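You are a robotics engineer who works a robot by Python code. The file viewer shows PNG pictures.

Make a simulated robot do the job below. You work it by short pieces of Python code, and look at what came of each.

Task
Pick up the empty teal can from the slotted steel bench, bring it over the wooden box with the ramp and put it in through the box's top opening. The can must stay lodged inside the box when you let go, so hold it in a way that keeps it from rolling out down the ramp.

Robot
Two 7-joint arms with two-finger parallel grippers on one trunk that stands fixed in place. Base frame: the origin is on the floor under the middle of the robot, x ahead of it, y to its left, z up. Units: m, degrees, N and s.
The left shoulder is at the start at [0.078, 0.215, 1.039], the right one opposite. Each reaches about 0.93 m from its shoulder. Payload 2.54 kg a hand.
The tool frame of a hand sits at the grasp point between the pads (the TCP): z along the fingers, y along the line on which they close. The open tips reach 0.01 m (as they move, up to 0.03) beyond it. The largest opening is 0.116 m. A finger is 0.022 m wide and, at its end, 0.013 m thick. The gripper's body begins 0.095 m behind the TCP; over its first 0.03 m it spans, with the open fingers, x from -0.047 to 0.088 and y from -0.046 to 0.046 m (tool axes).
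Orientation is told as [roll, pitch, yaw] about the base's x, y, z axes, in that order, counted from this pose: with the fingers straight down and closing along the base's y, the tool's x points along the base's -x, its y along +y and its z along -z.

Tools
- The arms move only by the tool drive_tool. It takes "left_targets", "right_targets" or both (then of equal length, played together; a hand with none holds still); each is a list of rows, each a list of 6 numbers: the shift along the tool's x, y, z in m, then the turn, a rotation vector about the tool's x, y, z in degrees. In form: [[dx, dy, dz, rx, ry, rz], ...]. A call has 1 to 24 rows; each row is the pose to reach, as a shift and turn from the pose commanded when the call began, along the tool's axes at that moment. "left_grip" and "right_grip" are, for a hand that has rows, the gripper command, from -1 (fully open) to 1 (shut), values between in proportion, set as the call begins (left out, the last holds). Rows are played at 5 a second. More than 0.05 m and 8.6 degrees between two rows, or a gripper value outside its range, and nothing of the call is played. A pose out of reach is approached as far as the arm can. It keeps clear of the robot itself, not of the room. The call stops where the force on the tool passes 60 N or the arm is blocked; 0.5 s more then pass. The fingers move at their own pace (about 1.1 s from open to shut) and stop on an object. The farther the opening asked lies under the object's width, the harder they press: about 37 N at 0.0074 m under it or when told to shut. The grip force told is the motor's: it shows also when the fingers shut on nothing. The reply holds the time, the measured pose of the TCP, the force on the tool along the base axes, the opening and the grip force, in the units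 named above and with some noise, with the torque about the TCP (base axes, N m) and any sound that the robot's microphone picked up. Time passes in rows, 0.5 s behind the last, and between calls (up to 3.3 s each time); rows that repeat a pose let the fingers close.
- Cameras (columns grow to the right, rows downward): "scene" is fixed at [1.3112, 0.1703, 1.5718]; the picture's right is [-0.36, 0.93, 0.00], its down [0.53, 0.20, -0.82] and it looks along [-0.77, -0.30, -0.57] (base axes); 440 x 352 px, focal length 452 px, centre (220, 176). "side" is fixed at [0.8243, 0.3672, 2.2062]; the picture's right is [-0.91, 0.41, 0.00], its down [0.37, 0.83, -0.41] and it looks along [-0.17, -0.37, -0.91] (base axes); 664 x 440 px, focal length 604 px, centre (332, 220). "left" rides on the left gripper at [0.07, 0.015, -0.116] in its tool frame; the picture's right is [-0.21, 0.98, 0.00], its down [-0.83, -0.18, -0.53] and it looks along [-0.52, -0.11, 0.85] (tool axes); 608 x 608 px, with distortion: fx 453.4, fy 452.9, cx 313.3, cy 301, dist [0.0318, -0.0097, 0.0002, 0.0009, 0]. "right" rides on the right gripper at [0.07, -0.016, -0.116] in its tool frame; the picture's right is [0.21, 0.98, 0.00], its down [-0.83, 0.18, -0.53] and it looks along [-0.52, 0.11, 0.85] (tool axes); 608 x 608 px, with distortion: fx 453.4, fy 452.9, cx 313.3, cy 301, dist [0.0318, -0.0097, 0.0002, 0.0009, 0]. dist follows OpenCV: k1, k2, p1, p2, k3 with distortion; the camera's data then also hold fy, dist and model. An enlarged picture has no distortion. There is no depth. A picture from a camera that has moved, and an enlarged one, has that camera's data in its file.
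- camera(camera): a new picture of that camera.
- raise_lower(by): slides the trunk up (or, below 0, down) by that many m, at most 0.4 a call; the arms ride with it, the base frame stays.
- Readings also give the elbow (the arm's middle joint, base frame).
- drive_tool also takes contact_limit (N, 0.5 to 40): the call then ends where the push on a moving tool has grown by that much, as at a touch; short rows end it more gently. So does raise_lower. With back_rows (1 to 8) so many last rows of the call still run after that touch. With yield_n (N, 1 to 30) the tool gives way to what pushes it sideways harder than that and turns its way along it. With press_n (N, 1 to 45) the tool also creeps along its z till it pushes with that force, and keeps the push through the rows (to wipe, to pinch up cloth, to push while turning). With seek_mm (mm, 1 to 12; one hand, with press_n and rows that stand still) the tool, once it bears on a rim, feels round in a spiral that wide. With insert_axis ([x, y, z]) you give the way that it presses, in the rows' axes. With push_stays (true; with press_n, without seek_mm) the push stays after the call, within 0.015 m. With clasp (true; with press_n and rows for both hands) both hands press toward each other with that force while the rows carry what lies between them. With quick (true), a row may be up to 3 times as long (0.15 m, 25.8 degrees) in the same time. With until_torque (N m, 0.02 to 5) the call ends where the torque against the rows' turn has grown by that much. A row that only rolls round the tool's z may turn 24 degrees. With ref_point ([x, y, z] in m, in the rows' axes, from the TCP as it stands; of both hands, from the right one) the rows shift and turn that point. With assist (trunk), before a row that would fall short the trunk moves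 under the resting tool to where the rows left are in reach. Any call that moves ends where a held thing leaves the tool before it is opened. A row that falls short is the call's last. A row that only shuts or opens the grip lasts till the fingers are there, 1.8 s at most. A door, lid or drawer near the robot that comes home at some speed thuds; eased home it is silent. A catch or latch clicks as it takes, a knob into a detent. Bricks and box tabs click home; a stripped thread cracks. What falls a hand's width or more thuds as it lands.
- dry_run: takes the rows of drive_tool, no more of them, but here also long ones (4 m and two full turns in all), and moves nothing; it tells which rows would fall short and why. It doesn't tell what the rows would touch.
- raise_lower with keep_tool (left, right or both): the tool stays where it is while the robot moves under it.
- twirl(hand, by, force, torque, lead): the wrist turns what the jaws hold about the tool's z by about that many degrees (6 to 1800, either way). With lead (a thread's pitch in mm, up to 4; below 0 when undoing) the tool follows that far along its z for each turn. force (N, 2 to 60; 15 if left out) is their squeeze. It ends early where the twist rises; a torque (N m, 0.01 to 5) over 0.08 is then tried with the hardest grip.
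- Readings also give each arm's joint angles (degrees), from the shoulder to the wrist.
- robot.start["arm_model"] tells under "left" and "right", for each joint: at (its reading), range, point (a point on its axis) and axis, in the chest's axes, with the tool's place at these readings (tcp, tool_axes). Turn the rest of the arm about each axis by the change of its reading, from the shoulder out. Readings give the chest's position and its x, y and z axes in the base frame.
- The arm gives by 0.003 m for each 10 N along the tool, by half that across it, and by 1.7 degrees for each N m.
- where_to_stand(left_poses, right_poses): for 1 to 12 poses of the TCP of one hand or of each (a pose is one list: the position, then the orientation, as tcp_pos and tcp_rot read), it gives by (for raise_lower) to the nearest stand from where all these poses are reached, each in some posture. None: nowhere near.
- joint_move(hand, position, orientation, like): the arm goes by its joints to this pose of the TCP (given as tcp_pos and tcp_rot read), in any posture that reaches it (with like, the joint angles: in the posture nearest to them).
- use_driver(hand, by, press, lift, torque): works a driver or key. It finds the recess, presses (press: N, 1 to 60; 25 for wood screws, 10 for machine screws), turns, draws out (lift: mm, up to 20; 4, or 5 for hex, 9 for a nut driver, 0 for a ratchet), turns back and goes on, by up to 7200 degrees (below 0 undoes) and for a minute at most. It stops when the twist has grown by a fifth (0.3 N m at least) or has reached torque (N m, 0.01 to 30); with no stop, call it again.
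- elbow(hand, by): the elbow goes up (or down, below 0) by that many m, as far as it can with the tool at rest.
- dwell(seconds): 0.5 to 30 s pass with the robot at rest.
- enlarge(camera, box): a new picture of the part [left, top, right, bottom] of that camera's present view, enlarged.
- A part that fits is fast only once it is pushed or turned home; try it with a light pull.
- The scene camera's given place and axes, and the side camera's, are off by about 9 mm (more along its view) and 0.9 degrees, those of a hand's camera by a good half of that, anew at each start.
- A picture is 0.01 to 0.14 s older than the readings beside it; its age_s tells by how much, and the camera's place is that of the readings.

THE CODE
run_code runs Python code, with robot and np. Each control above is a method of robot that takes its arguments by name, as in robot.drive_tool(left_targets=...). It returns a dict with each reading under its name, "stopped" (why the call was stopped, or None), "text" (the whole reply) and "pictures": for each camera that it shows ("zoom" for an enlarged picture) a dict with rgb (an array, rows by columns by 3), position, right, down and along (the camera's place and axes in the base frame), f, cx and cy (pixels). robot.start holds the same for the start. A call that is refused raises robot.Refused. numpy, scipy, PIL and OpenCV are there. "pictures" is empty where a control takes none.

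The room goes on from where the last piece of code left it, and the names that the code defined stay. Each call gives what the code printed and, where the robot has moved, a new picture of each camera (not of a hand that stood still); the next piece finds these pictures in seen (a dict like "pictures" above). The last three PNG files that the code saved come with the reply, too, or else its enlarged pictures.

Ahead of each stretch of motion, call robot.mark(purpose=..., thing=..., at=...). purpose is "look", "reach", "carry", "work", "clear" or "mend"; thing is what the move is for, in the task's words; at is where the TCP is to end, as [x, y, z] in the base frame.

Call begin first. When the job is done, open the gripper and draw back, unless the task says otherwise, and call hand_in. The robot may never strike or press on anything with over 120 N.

Request:
begin()

```text
The code runs in /workdir/runs/start0.
time: 0.0
left_tcp_pos: [0.5187, 0.1337, 1.2657]
left_tcp_rot: [0.0, 0.0, -0.1]
left_contact_force: [0.3, 1.1, 0.2]
left_ft_torque: [0.0, 0.02, 0.02]
left_width: 0.116
left_gripper_force: 0.0
left_joint angles: [152.8, 10.9, -132.8, 49.5, -29.8, 115.2, -152.0]
left_elbow: [0.2498, 0.2652, 1.341]
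right_tcp_pos: [0.3695, -0.174, 1.2654]
right_tcp_rot: [0.0, 0.0, 0.0]
right_contact_force: [0.1, -0.1, -0.2]
right_ft_torque: [-0.01, -0.01, 0.02]
right_width: 0.1161
right_gripper_force: 0.0
right_joint angles: [168.8, 30.7, -123.4, 81.9, -29.0, 115.2, -135.0]
right_elbow: [0.1491, -0.3794, 1.3397]
trunk travel left (down, up): [-0.275, 0.014]
chest position: [0.0486, 0.0012, 1.0375]
chest axes: [[1.0, 0.0002, 0.0], [-0.0002, 1.0, 0.0], [0.0, 0.0, 1.0]]
at 0 s; pictures: scene, right, left, side
```

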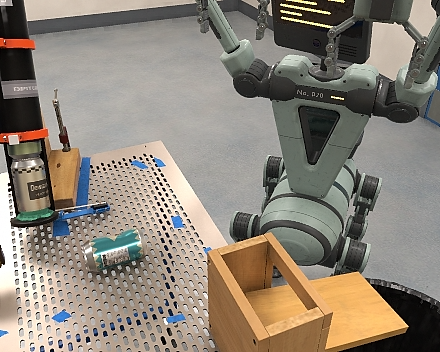

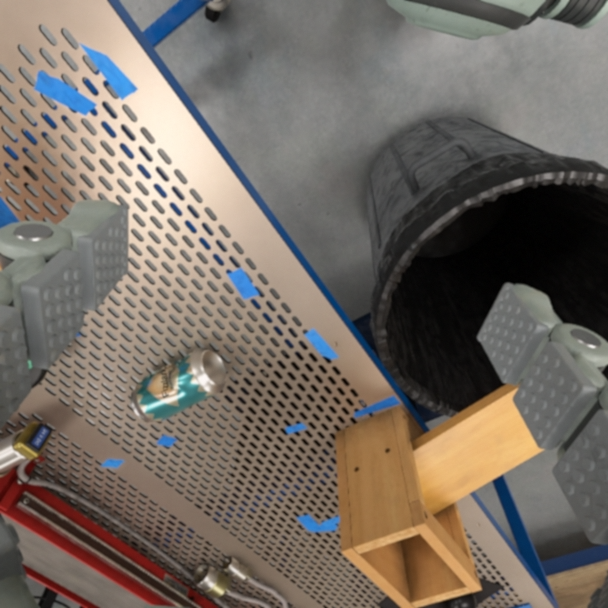

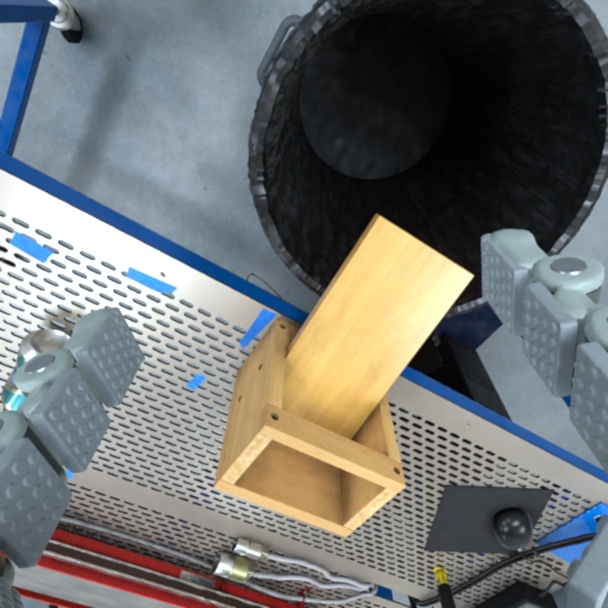

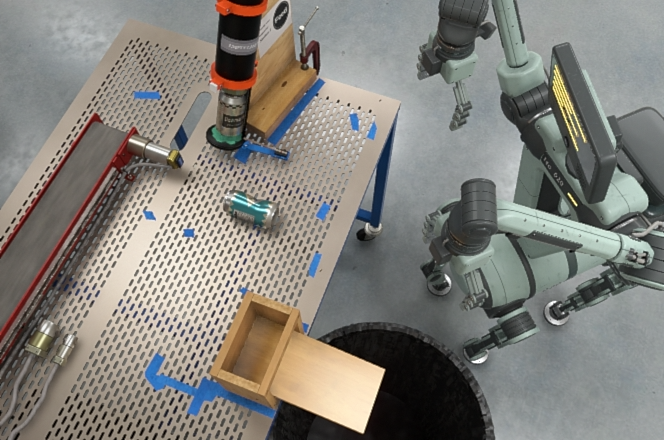

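```python
import numpy as np
from PIL import Image
S=robot.start
print(S.keys())
for k,p in S['pictures'].items():
    print(k,{a:b for a,b in p.items() if a!='rgb'})
print(S['arm_model'])
z1=robot.enlarge(camera='side',box=[190,270,400,440])
z2=robot.enlarge(camera='scene',box=[190,215,420,352])
z3=robot.enlarge(camera='left',box=[200,300,430,550])
for i,z in enumerate([z1,z2,z3]):
    print({a:b for a,b in z['pictures']['zoom'].items() if a!='rgb'}, z['pictures']['zoom']['rgb'].shape)
```

```text
dict_keys(['stopped', 'text', 'time', 'left_tcp_pos', 'left_tcp_rot', 'left_contact_force', 'left_ft_torque', 'left_width', 'left_gripper_force', 'left_joint angles', 'left_elbow', 'right_tcp_pos', 'right_tcp_rot', 'right_contact_force', 'right_ft_torque', 'right_width', 'right_gripper_force', 'right_joint angles', 'right_elbow', 'trunk travel left (down, up)', 'chest position', 'chest axes', 'pictures', 'arm_model'])
scene {'position': array([1.3112, 0.1703, 1.5718]), 'right': array([-0.3611,  0.9325,  0.    ]), 'down': array([ 0.5276,  0.2043, -0.8245]), 'along': array([-0.7689, -0.2977, -0.5658]), 'f': 452.2, 'cx': 220.0, 'cy': 176.0, 'age_s': 0.097}
right {'position': array([ 0.2987, -0.189 ,  1.3817]), 'right': array([-2.133e-01,  9.770e-01, -3.000e-04]), 'down': array([0.8258, 0.1805, 0.5343]), 'along': array([ 0.522 ,  0.1138, -0.8453]), 'f': 453.4, 'cx': 313.3, 'cy': 301.0, 'fy': 452.9, 'dist': array([ 0.0318, -0.0097,  0.0002,  0.0009,  0.    ]), 'model': 'radial', 'age_s': 0.035}
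left {'position': array([0.4484, 0.1506, 1.3828]), 'right': array([ 0.2142,  0.9768, -0.001 ]), 'down': array([ 0.8252, -0.1804,  0.5353]), 'along': array([ 0.5226, -0.1155, -0.8447]), 'f': 453.4, 'cx': 313.3, 'cy': 301.0, 'fy': 452.9, 'dist': array([ 0.0318, -0.0097,  0.0002,  0.0009,  0.    ]), 'model': 'radial', 'age_s': 0.041}
side {'position': array([0.8243, 0.3672, 2.2062]), 'right': array([-0.9121,  0.4099,  0.    ]), 'down': array([ 0.3745,  0.8333, -0.4066]), 'along': array([-0.1667, -0.3709, -0.9136]), 'f': 604.4, 'cx': 332.0, 'cy': 220.0, 'age_s': 0.043}
{'left': {'at': [152.8, 10.89, -132.75, 49.45, -29.8, 115.16, -151.96], 'range': [[-66.0, 170.0], [-23.0, 147.0], [-147.0, 147.0], [2.0, 144.0], [-164.0, 164.0], [-115.0, 115.0], [-172.0, 172.0]], 'point': [[0.03, 0.1506, 0.0], [0.03, 0.215, 0.0], [0.0771, 0.2348, 0.0917], [0.2004, 0.2667, 0.302], [0.2855, 0.2327, 0.364], [0.4702, 0.1344, 0.4624], [0.4702, 0.1344, 0.4074]], 'axis': [[0.0, -1.0, 0.0], [-0.8894, 0.0, 0.4571], [-0.4488, -0.189, -0.8734], [0.5944, 0.6666, -0.4497], [-0.7988, 0.4251, -0.4258], [0.4698, 0.8828, -0.0001], [-0.0006, 0.0004, 1.0]], 'slides': [False, False, False, False, False, False, False], 'tcp': [0.4703, 0.1344, 0.2274], 'tool_axes': [[-1.0, -0.0003, -0.0006], [-0.0003, 1.0, -0.0004], [0.0006, -0.0004, -1.0]]}, 'right': {'at': [168.78, 30.67, -123.38, 81.91, -28.99, 115.16, -135.03], 'range': [[-66.0, 170.0], [-23.0, 147.0], [-147.0, 147.0], [2.0, 144.0], [-164.0, 164.0], [-115.0, 115.0], [-172.0, 172.0]], 'point': [[0.03, -0.1506, 0.0], [0.03, -0.215, 0.0], [0.0476, -0.2686, 0.0886], [0.101, -0.3792, 0.3015], [0.1722, -0.3217, 0.3637], [0.3201, -0.1739, 0.4623], [0.3202, -0.1739, 0.4073]], 'axis': [[0.0, -1.0, 0.0], [0.9809, 0.0, -0.1945], [0.1673, -0.5101, 0.8437], [-0.7645, 0.4732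, 0.4377], [0.6399, 0.6394, 0.4264], [-0.7066, 0.7076, -0.0007], [0.0014, 0.0005, -1.0]], 'slides': [False, False, False, False, False, False, False], 'tcp': [0.3205, -0.1738, 0.2273], 'tool_axes': [[-1.0, 0.0003, -0.0014], [0.0003, 1.0, 0.0005], [0.0014, 0.0005, -1.0]]}}
{'position': array([0.8243, 0.3672, 2.2062]), 'right': array([-0.9121,  0.4099,  0.    ]), 'down': array([ 0.3745,  0.8333, -0.4066]), 'along': array([-0.1667, -0.3709, -0.9136]), 'f': 1564.4, 'cx': 427.8, 'cy': -129.4, 'age_s': 0.043} (440, 664, 3)
{'position': array([1.3112, 0.1703, 1.5718]), 'right': array([-0.3611,  0.9325,  0.    ]), 'down': array([ 0.5276,  0.2043, -0.8245]), 'along': array([-0.7689, -0.2977, -0.5658]), 'f': 865.1, 'cx': 57.4, 'cy': 15.3, 'age_s': 0.097} (352, 440, 3)
{'position': array([0.4484, 0.1506, 1.3828]), 'right': array([ 0.2142,  0.9768, -0.001 ]), 'down': array([ 0.8252, -0.1804,  0.5353]), 'along': array([ 0.5226, -0.1155, -0.8447]), 'f': 1111.4, 'cx': 299.9, 'cy': 2.3, 'age_s': 0.041} (608, 608, 3)
at 0 s; pictures: 002_zoom.png, 003_zoom.png, 004_zoom.png
```

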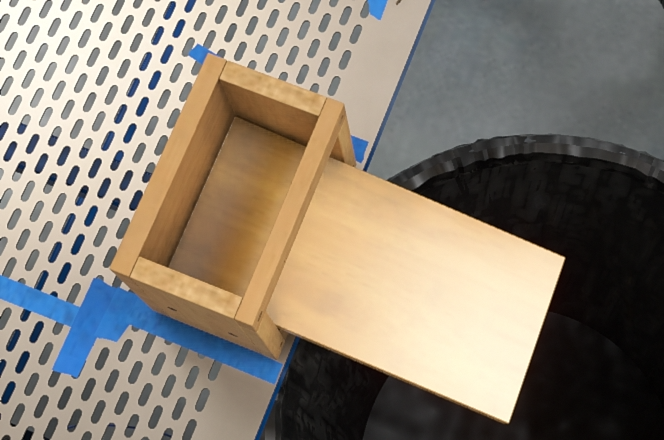

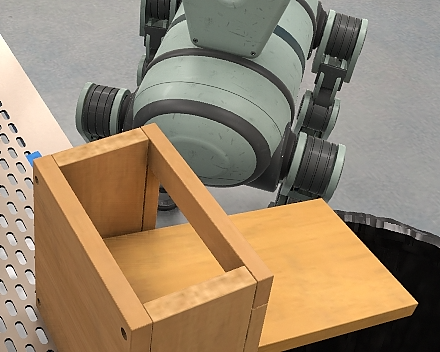

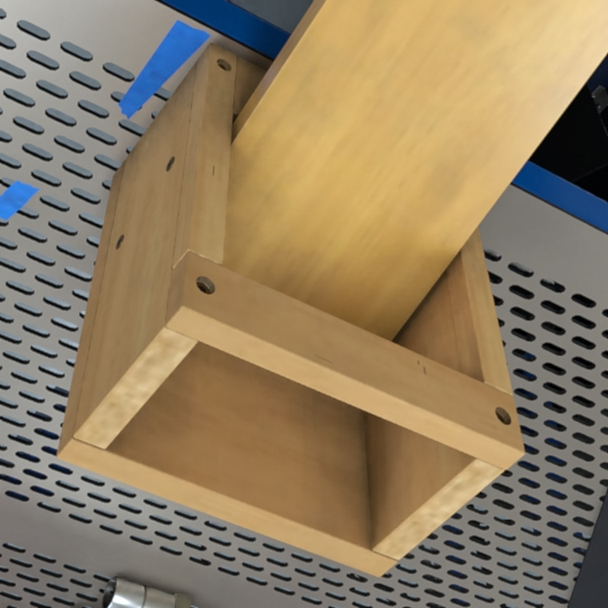

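```python
Z={}
Z['side_box']=z1['pictures']['zoom'];Z['scene_box']=z2['pictures']['zoom'];Z['left_box']=z3['pictures']['zoom']
Z['side_can']=robot.enlarge(camera='side',box=[195,172,306,246])['pictures']['zoom']
Z['scene_can']=robot.enlarge(camera='scene',box=[70,215,160,287])['pictures']['zoom']
Z['right_can']=robot.enlarge(camera='right',box=[115,320,245,450])['pictures']['zoom']
```

```text
at 0 s; pictures: 005_zoom.png, 006_zoom.png, 007_zoom.png
```

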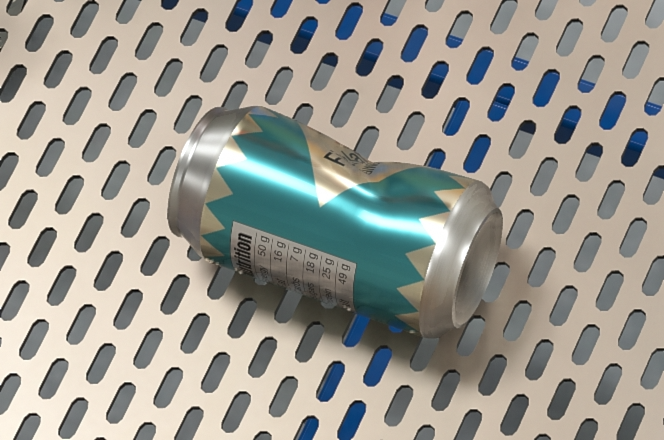

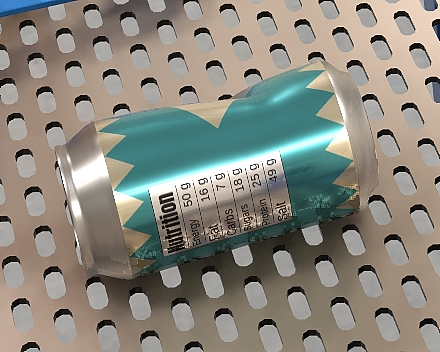

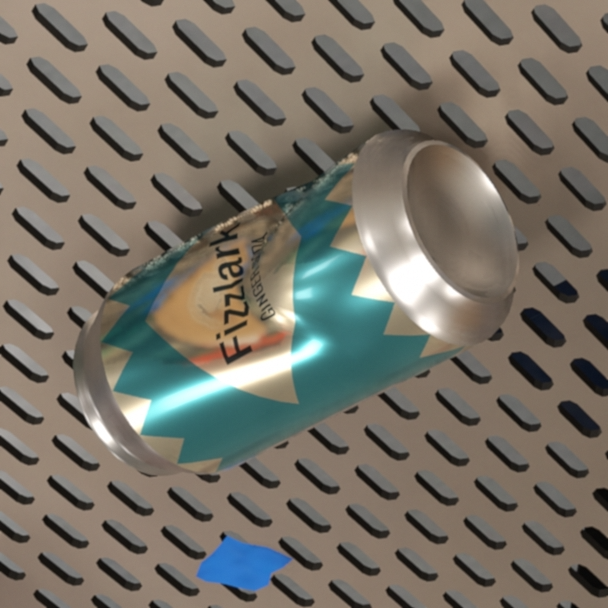

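```python
import cv2
def ray(p,uv):
    u,v=uv
    if 'dist' in p:
        K=np.array([[p['f'],0,p['cx']],[0,p.get('fy',p['f']),p['cy']],[0,0,1]])
        x,y=cv2.undistortPoints(np.array([[[u,v]]],float),K,np.array(p['dist']))[0,0]
    else:
        x,y=(u-p['cx'])/p['f'],(v-p['cy'])/p['f']
    d=np.array(p['right'])*x+np.array(p['down'])*y+np.array(p['along'])
    return np.array(p['position']),d/np.linalg.norm(d)
def tri(obs):
    A=np.zeros((3,3));b=np.zeros(3);rs=[]
    for p,uv in obs:
        o,d=ray(p,uv);M=np.eye(3)-np.outer(d,d);A+=M;b+=M@o;rs.append((o,M))
    X=np.linalg.solve(A,b)
    return X,[round(float(np.linalg.norm(M@(X-o))),4) for o,M in rs]
def proj(p,X):
    X=np.atleast_2d(X)-p['position']
    c=np.stack([X@p['right'],X@p['down'],X@p['along']],1)
    if 'dist' in p:
        K=np.array([[p['f'],0,p['cx']],[0,p.get('fy',p['f']),p['cy']],[0,0,1]])
        return cv2.projectPoints(c,np.zeros(3),np.zeros(3),K,np.array(p['dist']))[0][:,0]
    return np.stack([p['cx']+p['f']*c[:,0]/c[:,2],p['cy']+p['f']*c[:,1]/c[:,2]],1)
def onz(p,uv,z):
    o,d=ray(p,uv);return o+d*(z-o[2])/d[2]
Z['right_box']=robot.enlarge(camera='right',box=[325,378,555,608])['pictures']['zoom']
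Z['left_ramp']=robot.enlarge(camera='left',box=[200,200,540,540])['pictures']['zoom']
Z['side_box2']=robot.enlarge(camera='side',box=[170,285,360,411])['pictures']['zoom']
```

```text
at 0 s; pictures: 008_zoom.png, 009_zoom.png, 010_zoom.png
```

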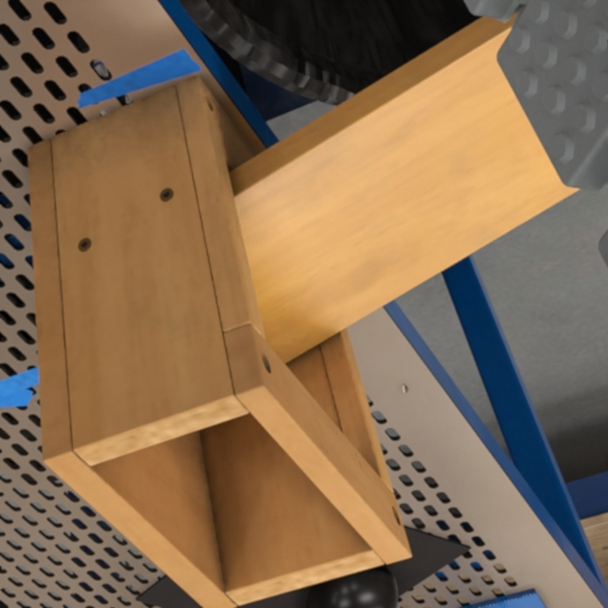

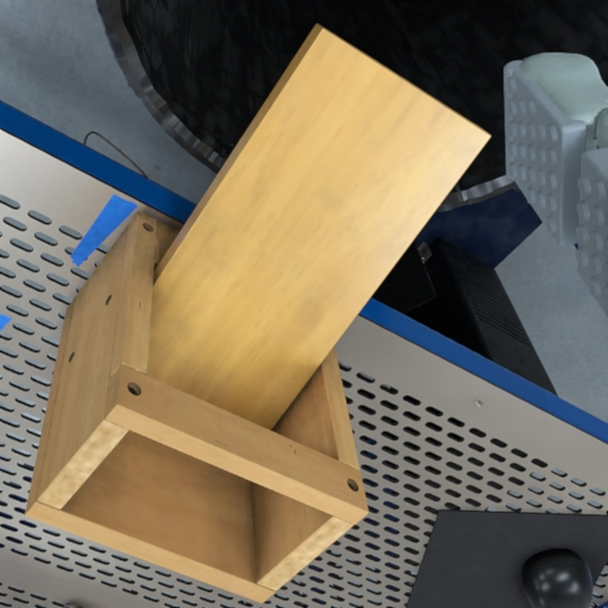

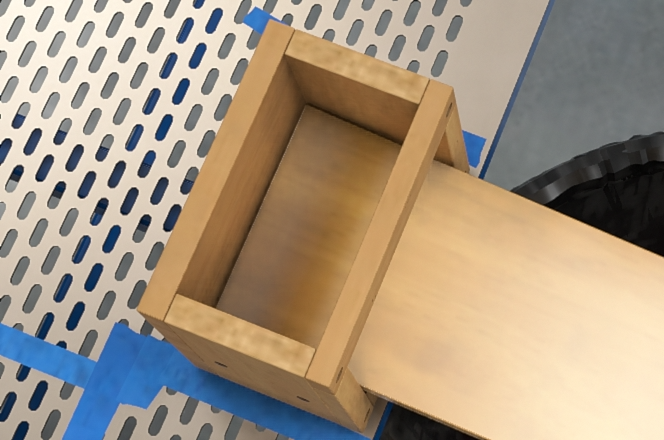

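```python
P={
'A':dict(side_box=(209,54),scene_box=(35,162),left_box=(57,456),right_box=(45,461)),
'B':dict(side_box=(343,102),scene_box=(155,123),left_box=(166,325),right_box=(263,385)),
'C':dict(side_box=(255,323),scene_box=(273,276),left_box=(524,453),right_box=(411,556)),
'D':dict(side_box=(110,269),scene_box=(131,331),left_box=(380,577)),
'a':dict(side_box=(220,79),scene_box=(59,168),left_box=(106,449),right_box=(91,465)),
'b':dict(side_box=(319,115),scene_box=(149,139),left_box=(198,341),right_box=(249,411)),
'c':dict(side_box=(243,297),scene_box=(244,266),left_box=(476,459),right_box=(372,549)),
'd':dict(side_box=(138,257),scene_box=(142,304),left_box=(372,549),right_box=(227,594)),
'E':dict(side_box=(565,258),scene_box=(322,198),left_ramp=(323,27)),
'F':dict(side_box=(510,423),scene_box=(417,302),left_ramp=(491,135),right_box=(579,190)),
'Bbar':dict(left_box=(190,250),right_box=(253,321)),
'Bbot':dict(left_box=(211,42),right_box=(199,76)),
'Abot':dict(left_box=(113,175),right_box=(29,148)),
's1':dict(left_box=(170,163),right_box=(167,195)),
's2':dict(left_box=(120,241),right_box=(85,245)),
'canbot':dict(side_can=(478,268),right_can=(461,220)),
}
X={}
for k,o in P.items():
    X[k],r=tri([(Z[c],uv) for c,uv in o.items()]);print(k,X[k].round(4),r)
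for a,b in ['AB','BC','CD','DA','ab','bc','cd','da','EF']:
    d=X[b]-X[a];print(a,b,np.linalg.norm(d).round(4),np.degrees(np.arctan2(d[1],d[0])).round(1))
```

```text
A [ 0.8347 -0.0335  1.0756] [0.0122, 0.0039, 0.0118, 0.0034]
B [0.7572 0.0425 1.0791] [0.0127, 0.0054, 0.0176, 0.0051]
C [0.8786 0.1651 1.0747] [0.0124, 0.005, 0.0125, 0.0023]
D [0.9576 0.0874 1.0758] [0.0123, 0.0051, 0.012]
a [ 0.8343 -0.0119  1.0755] [0.0123, 0.0036, 0.0115, 0.0034]
b [0.777  0.045  1.0761] [0.0114, 0.003, 0.0117, 0.0037]
c [0.8783 0.1444 1.0745] [0.012, 0.0041, 0.0127, 0.0026]
d [0.9355 0.0873 1.0747] [0.0119, 0.0037, 0.0118, 0.0017]
E [0.6359 0.194  0.9231] [0.0122, 0.0035, 0.0147]
F [0.7413 0.2825 0.9254] [0.0246, 0.0092, 0.0075, 0.0291]
Bbar [0.7535 0.0384 1.0519] [0.0057, 0.0057]
Bbot [0.7527 0.0369 0.9023] [0.0062, 0.0062]
Abot [ 0.8293 -0.0406  0.9018] [0.0061, 0.0061]
s1 [0.7734 0.0158 0.9699] [0.0057, 0.0057]
s2 [ 0.8085 -0.0188  0.9797] [0.0056, 0.0056]
canbot [ 0.7099 -0.2261  0.9173] [0.0083, 0.0083]
A B 0.1086 135.5
B C 0.1725 45.3
C D 0.1108 -44.5
D A 0.1724 -135.5
a b 0.0808 135.2
b c 0.1419 44.5
c d 0.0808 -45.0
d a 0.1417 -135.6
E F 0.1376 40.0
at 0 s; pictures: none, as the robot has not moved
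```

```python
Z['lf1']=robot.enlarge(camera='left',box=[0,280,304,584])['pictures']['zoom']
Z['lf2']=robot.enlarge(camera='left',box=[350,210,608,468])['pictures']['zoom']
Z['side_rg']=robot.enlarge(camera='side',box=[360,10,560,142])['pictures']['zoom']
```

```text
at 0 s; pictures: 011_zoom.png, 012_zoom.png, 013_zoom.png
```

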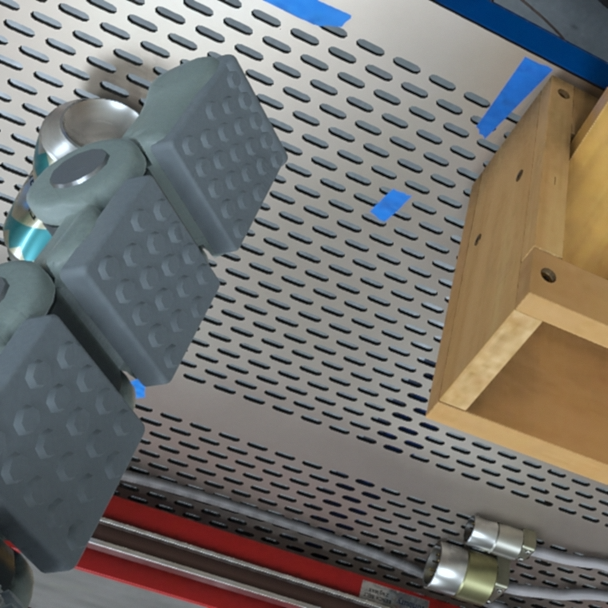

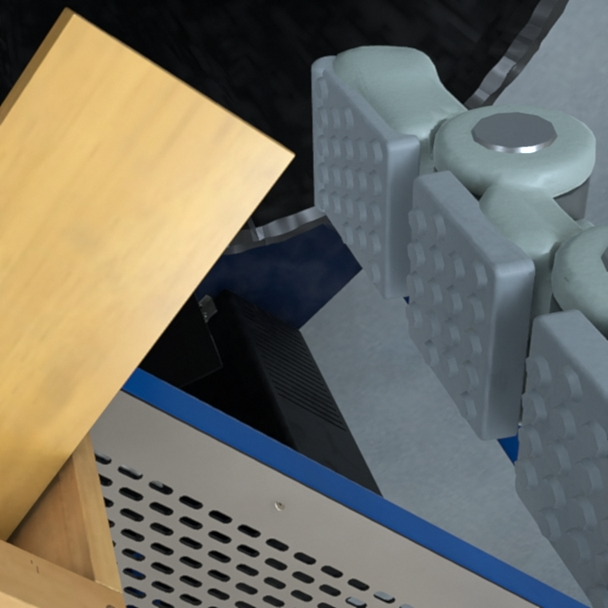

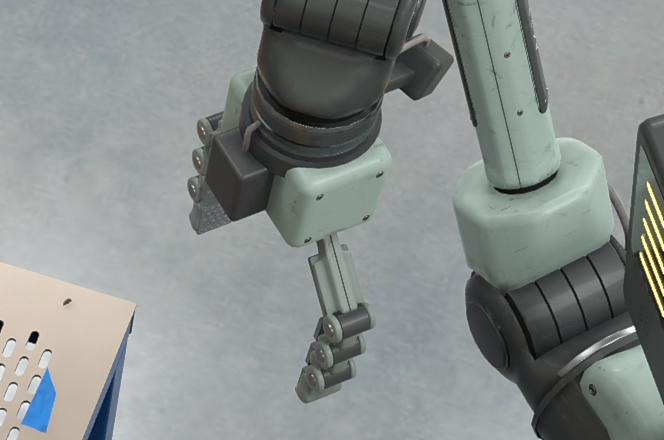

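```python
Z['scene_g']=robot.enlarge(camera='scene',box=[180,0,440,130])['pictures']['zoom']
Z['side_lg']=robot.enlarge(camera='side',box=[370,170,590,320])['pictures']['zoom']
Z['side_bench']=robot.enlarge(camera='side',box=[130,90,420,290])['pictures']['zoom']
```

```text
at 0 s; pictures: 014_zoom.png, 015_zoom.png, 016_zoom.png
```

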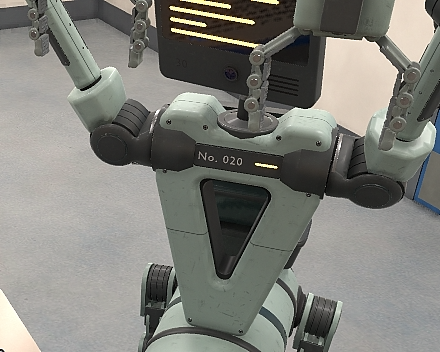

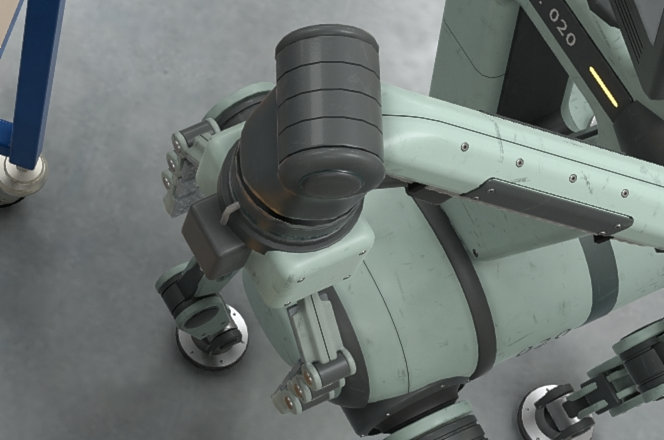

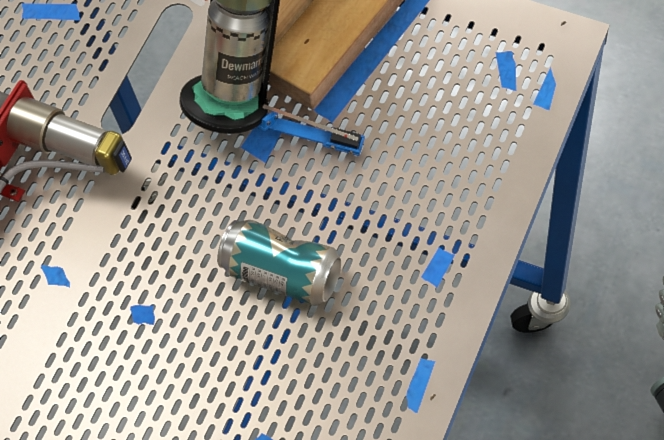

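```python
Z['scene_bench']=robot.enlarge(camera='scene',box=[0,150,252,352])['pictures']['zoom']
Z['right_b1']=robot.enlarge(camera='right',box=[20,30,360,370])['pictures']['zoom']
Z['right_b2']=robot.enlarge(camera='right',box=[90,250,410,570])['pictures']['zoom']
```

```text
at 0 s; pictures: 017_zoom.png, 018_zoom.png, 019_zoom.png
```

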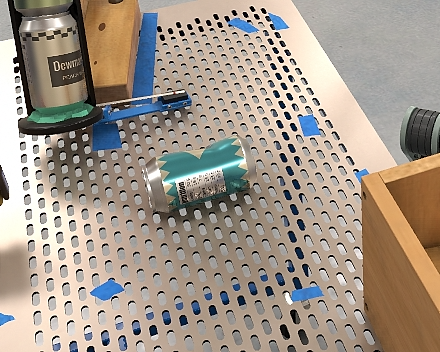

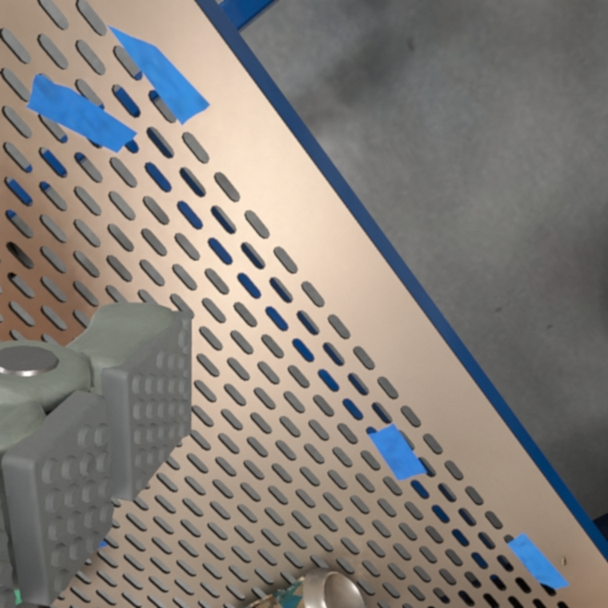

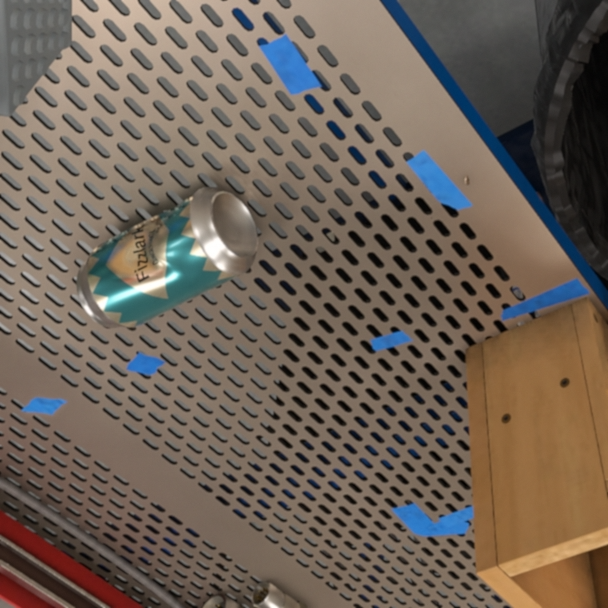

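```python
Z['left_b1']=robot.enlarge(camera='left',box=[0,160,300,460])['pictures']['zoom']
Z['side_b2']=robot.enlarge(camera='side',box=[220,190,380,296])['pictures']['zoom']
Z['side_b3']=robot.enlarge(camera='side',box=[300,85,420,165])['pictures']['zoom']
```

```text
at 0 s; pictures: 020_zoom.png, 021_zoom.png, 022_zoom.png
```

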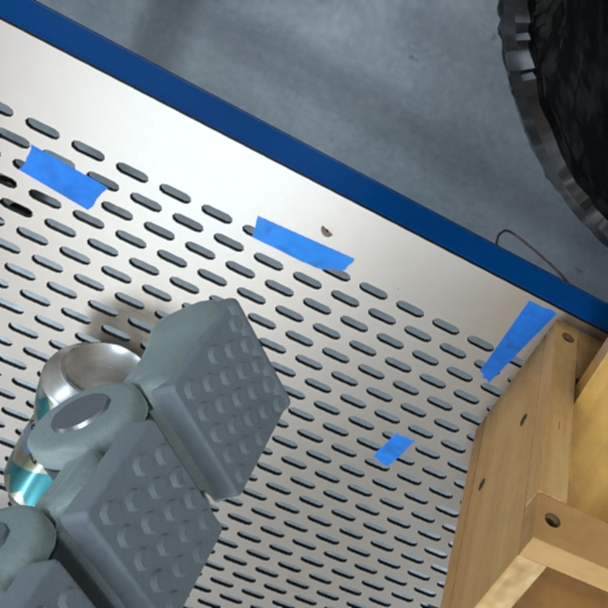

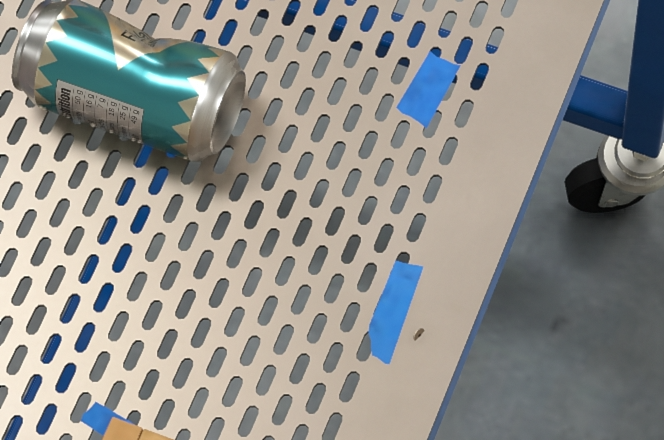

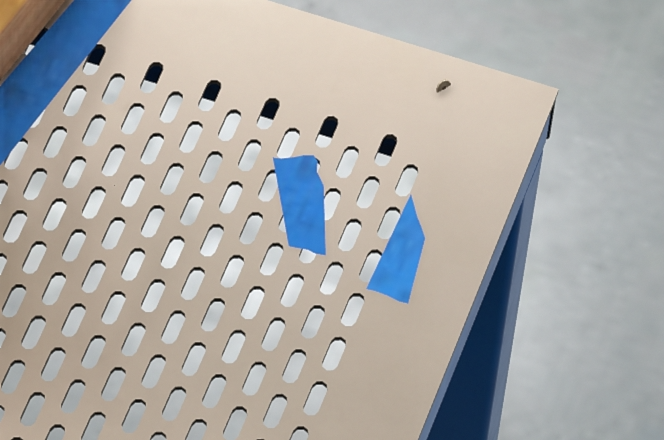

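```python
from scipy.spatial.transform import Rotation as Rot
from scipy.optimize import least_squares
R0=np.diag([-1.,1.,-1.])
def Rtool(rpy): return Rot.from_euler('xyz',rpy,degrees=True).as_matrix()@R0
def rpy_of(R): return Rot.from_matrix(R@R0.T).as_euler('xyz',degrees=True)
print(S['left_tcp_pos'],S['left_tcp_rot'])
# tool pose implied by the camera's data
for nm in ['lf1','lf2']:
    p=Z[nm]
    print({a:b for a,b in p.items() if a!='rgb'})
    RL=Rtool(S['left_tcp_rot']); tL=np.array(S['left_tcp_pos'])
    print('cam in tool',RL.T@(p['position']-tL))
    s=-1 if nm=='lf1' else 1
    for pt in [(0.011,s*.058,.01),(-0.011,s*.058,.01),(0.011,s*.058,-.01),(-0.011,s*.058,-.01)]:
        print(nm,pt,proj(p,tL+RL@np.array(pt)).round(1))
```

```text
[0.5187, 0.1337, 1.2657] [0.0, 0.0, -0.1]
{'position': array([0.4484, 0.1506, 1.3828]), 'right': array([ 0.2142,  0.9768, -0.001 ]), 'down': array([ 0.8252, -0.1804,  0.5353]), 'along': array([ 0.5226, -0.1155, -0.8447]), 'f': 915.3, 'cx': 626.1, 'cy': 42.3, 'age_s': 0.041}
cam in tool [ 0.07032939  0.01677728 -0.1171    ]
lf1 (0.011, -0.058, 0.01) [[250.3   6.9]]
lf1 (-0.011, -0.058, 0.01) [[304.6 114.4]]
lf1 (0.011, -0.058, -0.01) [[201.3  77.7]]
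lf1 (-0.011, -0.058, -0.01) [[266.1 192.2]]
{'position': array([0.4484, 0.1506, 1.3828]), 'right': array([ 0.2142,  0.9768, -0.001 ]), 'down': array([ 0.8252, -0.1804,  0.5353]), 'along': array([ 0.5226, -0.1155, -0.8447]), 'f': 1071.1, 'cx': -82.7, 'cy': 214.8, 'age_s': 0.041}
cam in tool [ 0.07032939  0.01677728 -0.1171    ]
lf2 (0.011, 0.058, 0.01) [[342.2   2.9]]
lf2 (-0.011, 0.058, 0.01) [[343.  153.7]]
lf2 (0.011, 0.058, -0.01) [[403.5  70.5]]
lf2 (-0.011, 0.058, -0.01) [[398.9 235.1]]
at 0 s; pictures: none, as the robot has not moved
```

```python
Z['lp1']=robot.enlarge(camera='left',box=[10,295,190,475])['pictures']['zoom']
Z['lp2']=robot.enlarge(camera='left',box=[428,220,608,400])['pictures']['zoom']
Z['lp3']=robot.enlarge(camera='left',box=[0,410,180,590])['pictures']['zoom']
```

```text
at 0 s; pictures: 023_zoom.png, 024_zoom.png, 025_zoom.png
```

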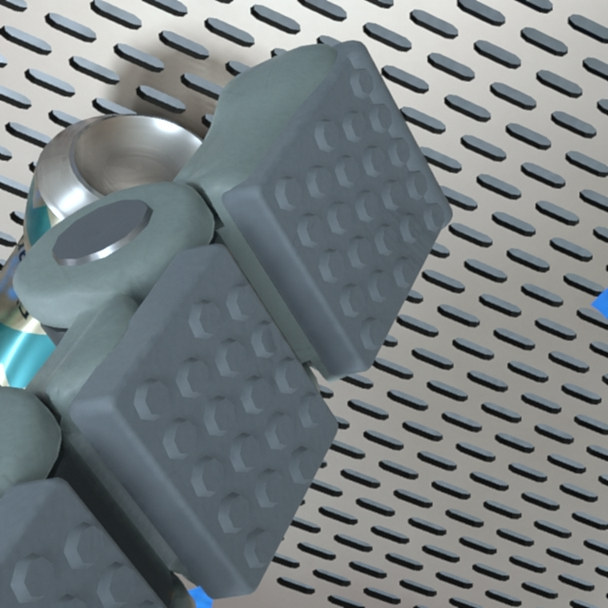

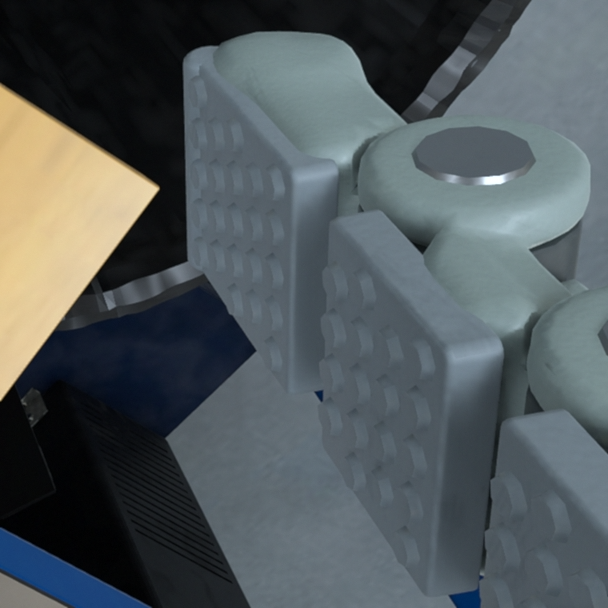

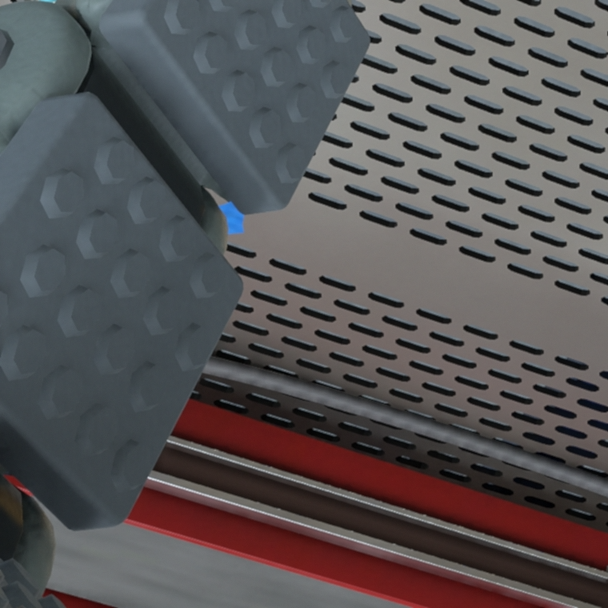

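```python
def camname(k):
    if k.startswith('side'): return 'side'
    if k.startswith('scene'): return 'scene'
    if k.startswith('r'): return 'right'
    return 'left'
def corr(p,e):
    Rc=np.stack([p['right'],p['down'],p['along']],1)
    q=dict(p); q['position']=np.array(p['position'])+Rc@e[:3]
    Rn=Rc@Rot.from_rotvec(e[3:]).as_matrix()
    q['right'],q['down'],q['along']=Rn.T
    return q
bench={
't1a':dict(right_b1=(109,27),side_b3=(411,196)),
't1b':dict(right_b1=(210,104),side_b3=(408,303),scene_bench=(289,27)),
't1c':dict(right_b1=(183,124),side_b3=(367,288)),
't2a':dict(right_b1=(27,106),side_b3=(273,158)),
't2b':dict(right_b1=(137,132),side_b3=(326,255),scene_bench=(259,29)),
't2c':dict(right_b1=(117,152),side_b3=(290,246)),
't3a':dict(right_b2=(260,47),side_b2=(431,51),left_b1=(20,168),scene_bench=(298,116)),
't3b':dict(right_b2=(285,35),side_b2=(460,66),left_b1=(32,145),scene_bench=(313,115)),
't3c':dict(right_b2=(321,84),side_b2=(424,128),left_b1=(107,187),scene_bench=(321,134)),
't3d':dict(right_b2=(291,95),side_b2=(397,109),left_b1=(89,209),scene_bench=(303,136)),
't4a':dict(right_b2=(407,162),side_b2=(394,262),left_b1=(253,237)),
't4b':dict(right_b2=(425,151),side_b2=(423,266),left_b1=(258,216)),
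't4c':dict(right_b2=(472,205),side_b2=(389,364),left_b1=(354,259)),
'h1':dict(right_b2=(466,180),side_b2=(419,334),left_b1=(326,231)),
't5a':dict(right_b2=(370,341),side_b2=(82,418),left_b1=(374,456),scene_bench=(289,292)),
't5b':dict(right_b2=(404,330),side_b2=(97,402),left_b1=(396,433),scene_bench=(318,286)),
't5c':dict(right_b2=(412,341),left_b1=(414,441),scene_bench=(324,294)),
't5d':dict(right_b2=(375,352),left_b1=(386,467),scene_bench=(293,302)),
't6a':dict(right_b2=(579,280),left_b1=(530,301)),
't6b':dict(right_b2=(589,293),left_b1=(557,312)),
't6c':dict(right_b2=(502,320),left_b1=(488,381)),
't7':dict(right_b2=(146,365),side_bench=(143,314),scene_bench=(108,290)),
't8':dict(right_b2=(45,406),side_bench=(55,276)),
'h2':dict(right_box=(405,388),left_ramp=(479,403)),
}
free={k:P[k] for k in ['E','Bbar','Bbot','Abot','s1','s2']}
free['F']={k:v for k,v in P['F'].items() if k!='right_box'}
top={k:dict(P[k]) for k in 'ABCDabcd'}
top['B']['scene_box']=(155,124)
fing={ # name:(sign x, group, obs)
'pin':(1,0,(101,231),(474,153)),
'p1r+':(1,1,(243,190),(295,168)),'p1r-':(-1,1,(366,370),(290,390)),
'p1t+':(1,2,(362,44),(185,57)),'p1t-':(-1,2,(452,215),(188,258)),
'p2f+':(1,3,(223,246),(333,221)),'p2f-':(-1,3,(338,425),(320,440)),
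'p2r+':(1,4,(102,409),(446,351)),'p2r-':(-1,4,(252,594),(427,594)),
}
# nominal camera in tool frame
def camtool(p):
    q=dict(p); q['position']=np.array([0.07,0.0155,-0.116])
    a=np.array([-0.5223,-0.1146,0.845]);a/=np.linalg.norm(a)
    r=np.array([a[1],-a[0],0]);r/=np.linalg.norm(r)
    q['right'],q['down'],q['along']=r,np.cross(a,r),a
    return q
print(camtool(Z['lp1'])['right'],camtool(Z['lp1'])['down'])
def fres(e,G):
    r=[]
    c1=corr(camtool(Z['lp1']),e);c2=corr(camtool(Z['lp2']),e)
    for k,(sx,g,u1,u2) in fing.items():
        x,y,z=G[g]
        r+=list((proj(c1,[sx*x,-y,z])[0]-u1)/3)+list((proj(c2,[sx*x,y,z])[0]-u2)/3)
    r+=[(G[1][1]-0.0585)/0.0007,(G[2][1]-0.0585)/0.0007]
    return r
G0=np.array([[.012,.068,-.02],[.011,.058,-.01],[.011,.058,.01],[.011,.058,-.02],[.011,.058,-.04]])
def f(x):
    e=x[:6];return np.r_[fres(e,x[6:].reshape(-1,3)),e[:3]/0.004,e[3:]/np.radians(0.4)]
s=least_squares(f,np.r_[np.zeros(6),G0.ravel()],x_scale=1e-3)
print(s.x[:3].round(4),np.degrees(s.x[3:6]).round(2));print(s.x[6:].reshape(-1,3).round(4));print(s.fun.round(1))
```

```text
[-0.21431591  0.9767644   0.        ] [-0.8253843  -0.18110098 -0.53473656]
[ 0.0036 -0.0058 -0.0037] [-0.11  0.33  0.34]
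[[ 0.0116  0.0704 -0.0181]
 [ 0.0108  0.0592 -0.0145]
 [ 0.0106  0.0575  0.0069]
 [ 0.0103  0.0589 -0.0214]
 [ 0.0106  0.0595 -0.0385]]
[ 0.1  0.6 -0.1 -0.5  2.2 -0.4  0.3 -0.3 -0.8  0.3  0.7  0.7 -0.7  0.6
 -0.6 -0.5 -0.2 -0.1  0.1 -0.3 -0.9  0.4 -1.6 -0.3 -0.6 -0.3  0.4  0.1
  1.2 -1.3  0.7  0.6 -0.7  0.   0.1  0.7  0.9 -1.4  0.9 -1.5 -0.9 -0.3
  0.8  0.9]
at 0 s; pictures: none, as the robot has not moved
```

```python
Z['rp1']=robot.enlarge(camera='right',box=[0,195,180,375])['pictures']['zoom']
Z['rp2']=robot.enlarge(camera='right',box=[428,275,608,455])['pictures']['zoom']
Z['scene_lf']=robot.enlarge(camera='scene',box=[315,0,440,100])['pictures']['zoom']
```

```text
at 0 s; pictures: 026_zoom.png, 027_zoom.png, 028_zoom.png
```

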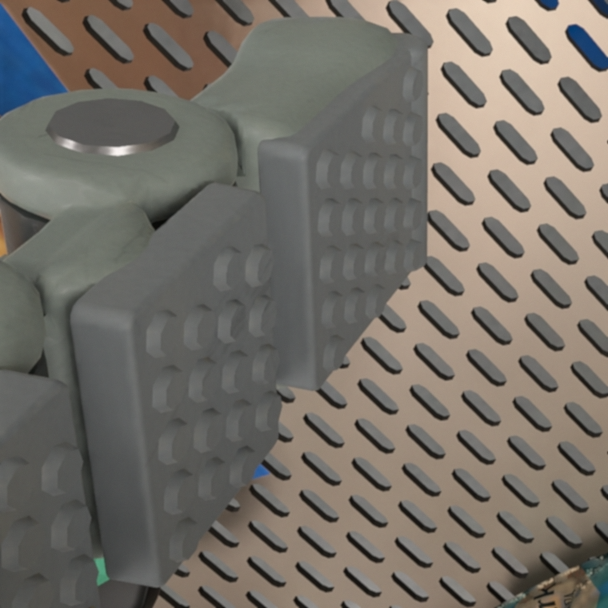

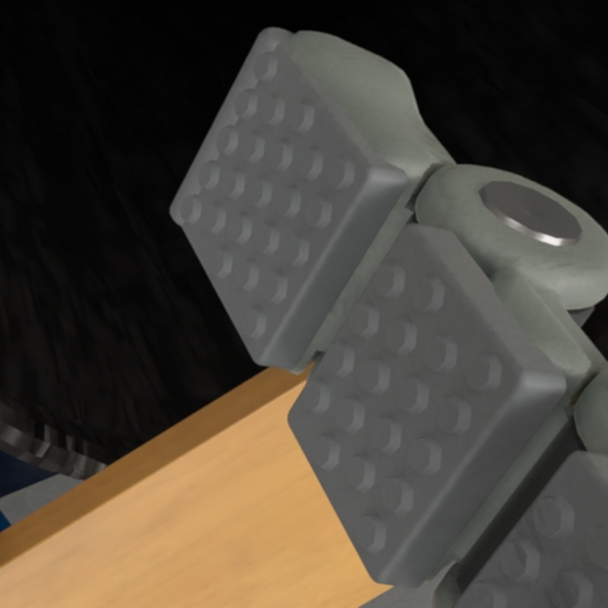

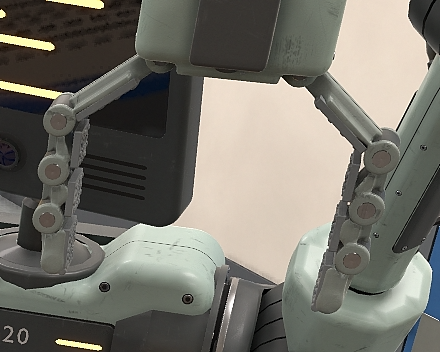

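```python
fingR={
'pin':(1,0,(113,123),(530,211)),
'p1r+':(1,1,(307,150),(379,169)),'p1r-':(-1,1,(317,388),(257,364)),
'p1t+':(1,2,(424,39),(261,33)),'p1t-':(-1,2,(426,262),(170,212)),
'p2f+':(1,3,(262,198),(409,226)),'p2f-':(-1,3,(280,436),(288,417)),
'p2r+':(1,4,(130,316),(528,377)),'p2r-':(-1,4,(161,585),(376,581)),
}
def camtoolR(p):
    q=dict(p); q['position']=np.array([0.07,-0.0155,-0.116])
    a=np.array([-0.5223,0.1146,0.845]);a/=np.linalg.norm(a)
    r=np.array([a[1],-a[0],0]);r/=np.linalg.norm(r)
    q['right'],q['down'],q['along']=r,np.cross(a,r),a
    return q
def fresR(e,G):
    r=[]
    c1=corr(camtoolR(Z['rp1']),e);c2=corr(camtoolR(Z['rp2']),e)
    for k,(sx,g,u1,u2) in fingR.items():
        x,y,z=G[g]
        r+=list((proj(c1,[sx*x,-y,z])[0]-u1)/3)+list((proj(c2,[sx*x,y,z])[0]-u2)/3)
    return r
cams=['left','right','side','scene']
allp={**bench,**free,**top}
names=list(allp)
X0=np.array([tri([(Z[c],uv) for c,uv in allp[k].items()])[0] for k in names])
RR=Rtool(S['right_tcp_rot']); tR=np.array(S['right_tcp_pos'])
def unpack(x):
    E={c:x[6*i:6*i+6] for i,c in enumerate(cams)}
    G=x[24:39].reshape(-1,3); zb,zt=x[39:41]; dn=x[41:47].reshape(2,3); Xs=x[47:].reshape(-1,3)
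    return E,G,zb,zt,dn,Xs
def cam_c(c,E,dn):
    q=corr(Z[c],E[camname(c)])
    if camname(c)=='left': q['position']=q['position']+dn[0]
    if camname(c)=='right': q['position']=q['position']+dn[1]
    return q
def f(x):
    E,G,zb,zt,dn,Xs=unpack(x)
    C={c:cam_c(c,E,dn) for c in Z}
    r=[]
    for k,Xp in zip(names,Xs):
        for c,uv in allp[k].items(): r+=list((proj(C[c],Xp)[0]-uv)/1.2)
        if k in bench: r.append((Xp[2]-zb)/0.0005)
        if k in top: r.append((Xp[2]-zt)/0.0005)
    r+=fres(E['left'],G)+fresR(E['right'],G)
    r.append((G[2][2]-0.009)/0.003)
    x_,y_,z_=G[0]
    r+=list((proj(C['scene_lf'],tL+RL@[-x_,-y_,z_])[0]-(47,219))/1.5)+list((proj(C['scene_lf'],tL+RL@[-x_,y_,z_])[0]-(351,260))/1.5)
    r+=list((proj(C['side_rg'],tR+RR@[-x_,-y_,z_])[0]-(193,188))/3)+list((proj(C['side_rg'],tR+RR@[-x_,y_,z_])[0]-(313,381))/3)
    for c in cams:
        k=1 if c in('side','scene') else .55
        r+=list(E[c][:3]/(k*np.array([.006,.006,.009])))+list(E[c][3:]/np.radians(.6*k))
    r+=list(dn.ravel()/0.001)
    return np.array(r)
x0=np.r_[np.zeros(24),G0.ravel(),0.89,1.075,np.zeros(6),X0.ravel()]
s=least_squares(f,x0,x_scale=1e-3,loss='soft_l1',f_scale=1.5,max_nfev=40)
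E,G,zb,zt,dn,Xs=unpack(s.x)
for c in cams: print(c,E[c][:3].round(4),np.degrees(E[c][3:]).round(2))
print(G.round(4),zb,zt,dn.round(4),np.sqrt((s.fun**2).mean()),np.abs(s.fun).max())
X=dict(zip(names,Xs))
for k in list(top)+list(free): print(k,X[k].round(4))
for a,b in ['AB','BC','CD','DA','ab','bc','cd','da','EF']:
    d=X[b]-X[a];print(a,b,np.linalg.norm(d).round(4),np.degrees(np.arctan2(d[1],d[0])).round(1))
C={c:cam_c(c,E,dn) for c in Z}
print(tri([(C[c],uv) for c,uv in P['canbot'].items()]))
print('V',tri([(C['side_can'],(320,207)),(C['scene_can'],(219,128)),(C['right_can'],(299,404))]))
```

```text
left [ 0.0034 -0.0059 -0.0031] [0.16 0.37 0.23]
right [-0.001   0.001   0.0015] [-0.09 -0.08 -0.15]
side [-0.0068  0.0034 -0.0023] [ 0.64 -0.24  0.08]
scene [-0.0004 -0.0046  0.0121] [-0.45 -0.28 -0.24]
[[ 0.0118  0.0704 -0.0171]
 [ 0.0108  0.0591 -0.0134]
 [ 0.0107  0.0578  0.0083]
 [ 0.0103  0.059  -0.0203]
 [ 0.0107  0.0596 -0.0373]] 0.8892788459889689 1.0742526368353598 [[-0.0002  0.0006 -0.002 ]
 [ 0.     -0.0001  0.0006]] 2.282102638850611 31.752338740878514
A [ 0.8374 -0.0369  1.0741]
B [0.7593 0.0395 1.0746]
C [0.88   0.1621 1.0744]
D [0.9593 0.0841 1.0744]
a [ 0.8371 -0.015   1.074 ]
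b [0.7795 0.0418 1.0741]
c [0.8796 0.1413 1.0741]
d [0.937  0.0846 1.0744]
E [0.6357 0.1896 0.9199]
Bbar [0.7587 0.0421 1.0435]
Bbot [0.7584 0.0415 0.8906]
Abot [ 0.8363 -0.0375  0.8903]
s1 [0.7791 0.0196 0.9599]
s2 [ 0.8147 -0.0157  0.9701]
F [0.7316 0.2853 0.9206]
A B 0.1092 135.6
B C 0.1721 45.5
C D 0.1113 -44.5
D A 0.1718 -135.2
a b 0.0809 135.4
b c 0.1412 44.8
c d 0.0806 -44.7
d a 0.1411 -135.1
E F 0.1355 44.9
(array([ 0.7147292 , -0.23409483,  0.92158   ]), [0.0004, 0.0004])
V (array([ 0.76377172, -0.26871607,  0.95286446]), [0.0003, 0.0001, 0.0004])
at 0 s; pictures: none, as the robot has not moved
```

```python
lab=[]
for k in names:
    for c in allp[k]: lab+=[(k,c,'u'),(k,c,'v')]
    if k in bench or k in top: lab.append((k,'z'))
lab+=[('fL',i) for i in range(38)]+[('fR',i) for i in range(36)]+['tip']+[('scene_lf',i) for i in range(4)]+[('side_rg',i) for i in range(4)]+[('prior',i) for i in range(30)]
for l,r in zip(lab,s.fun):
    if abs(r)>2: print(l,round(r,1))
```

```text
('t5a', 'side_b2', 'u') 4.4
('t5a', 'side_b2', 'v') -11.2
('t5a', 'left_b1', 'v') 2.8
('t5b', 'right_b2', 'u') -3.1
('t5b', 'side_b2', 'u') 31.8
('t5b', 'side_b2', 'v') 19.1
('B', 'left_box', 'u') 9.9
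('B', 'left_box', 'v') -13.8
('B', 'right_box', 'u') -2.2
('fL', 4) 3.2
('fL', 29) -2.3
at 0 s; pictures: none, as the robot has not moved
```

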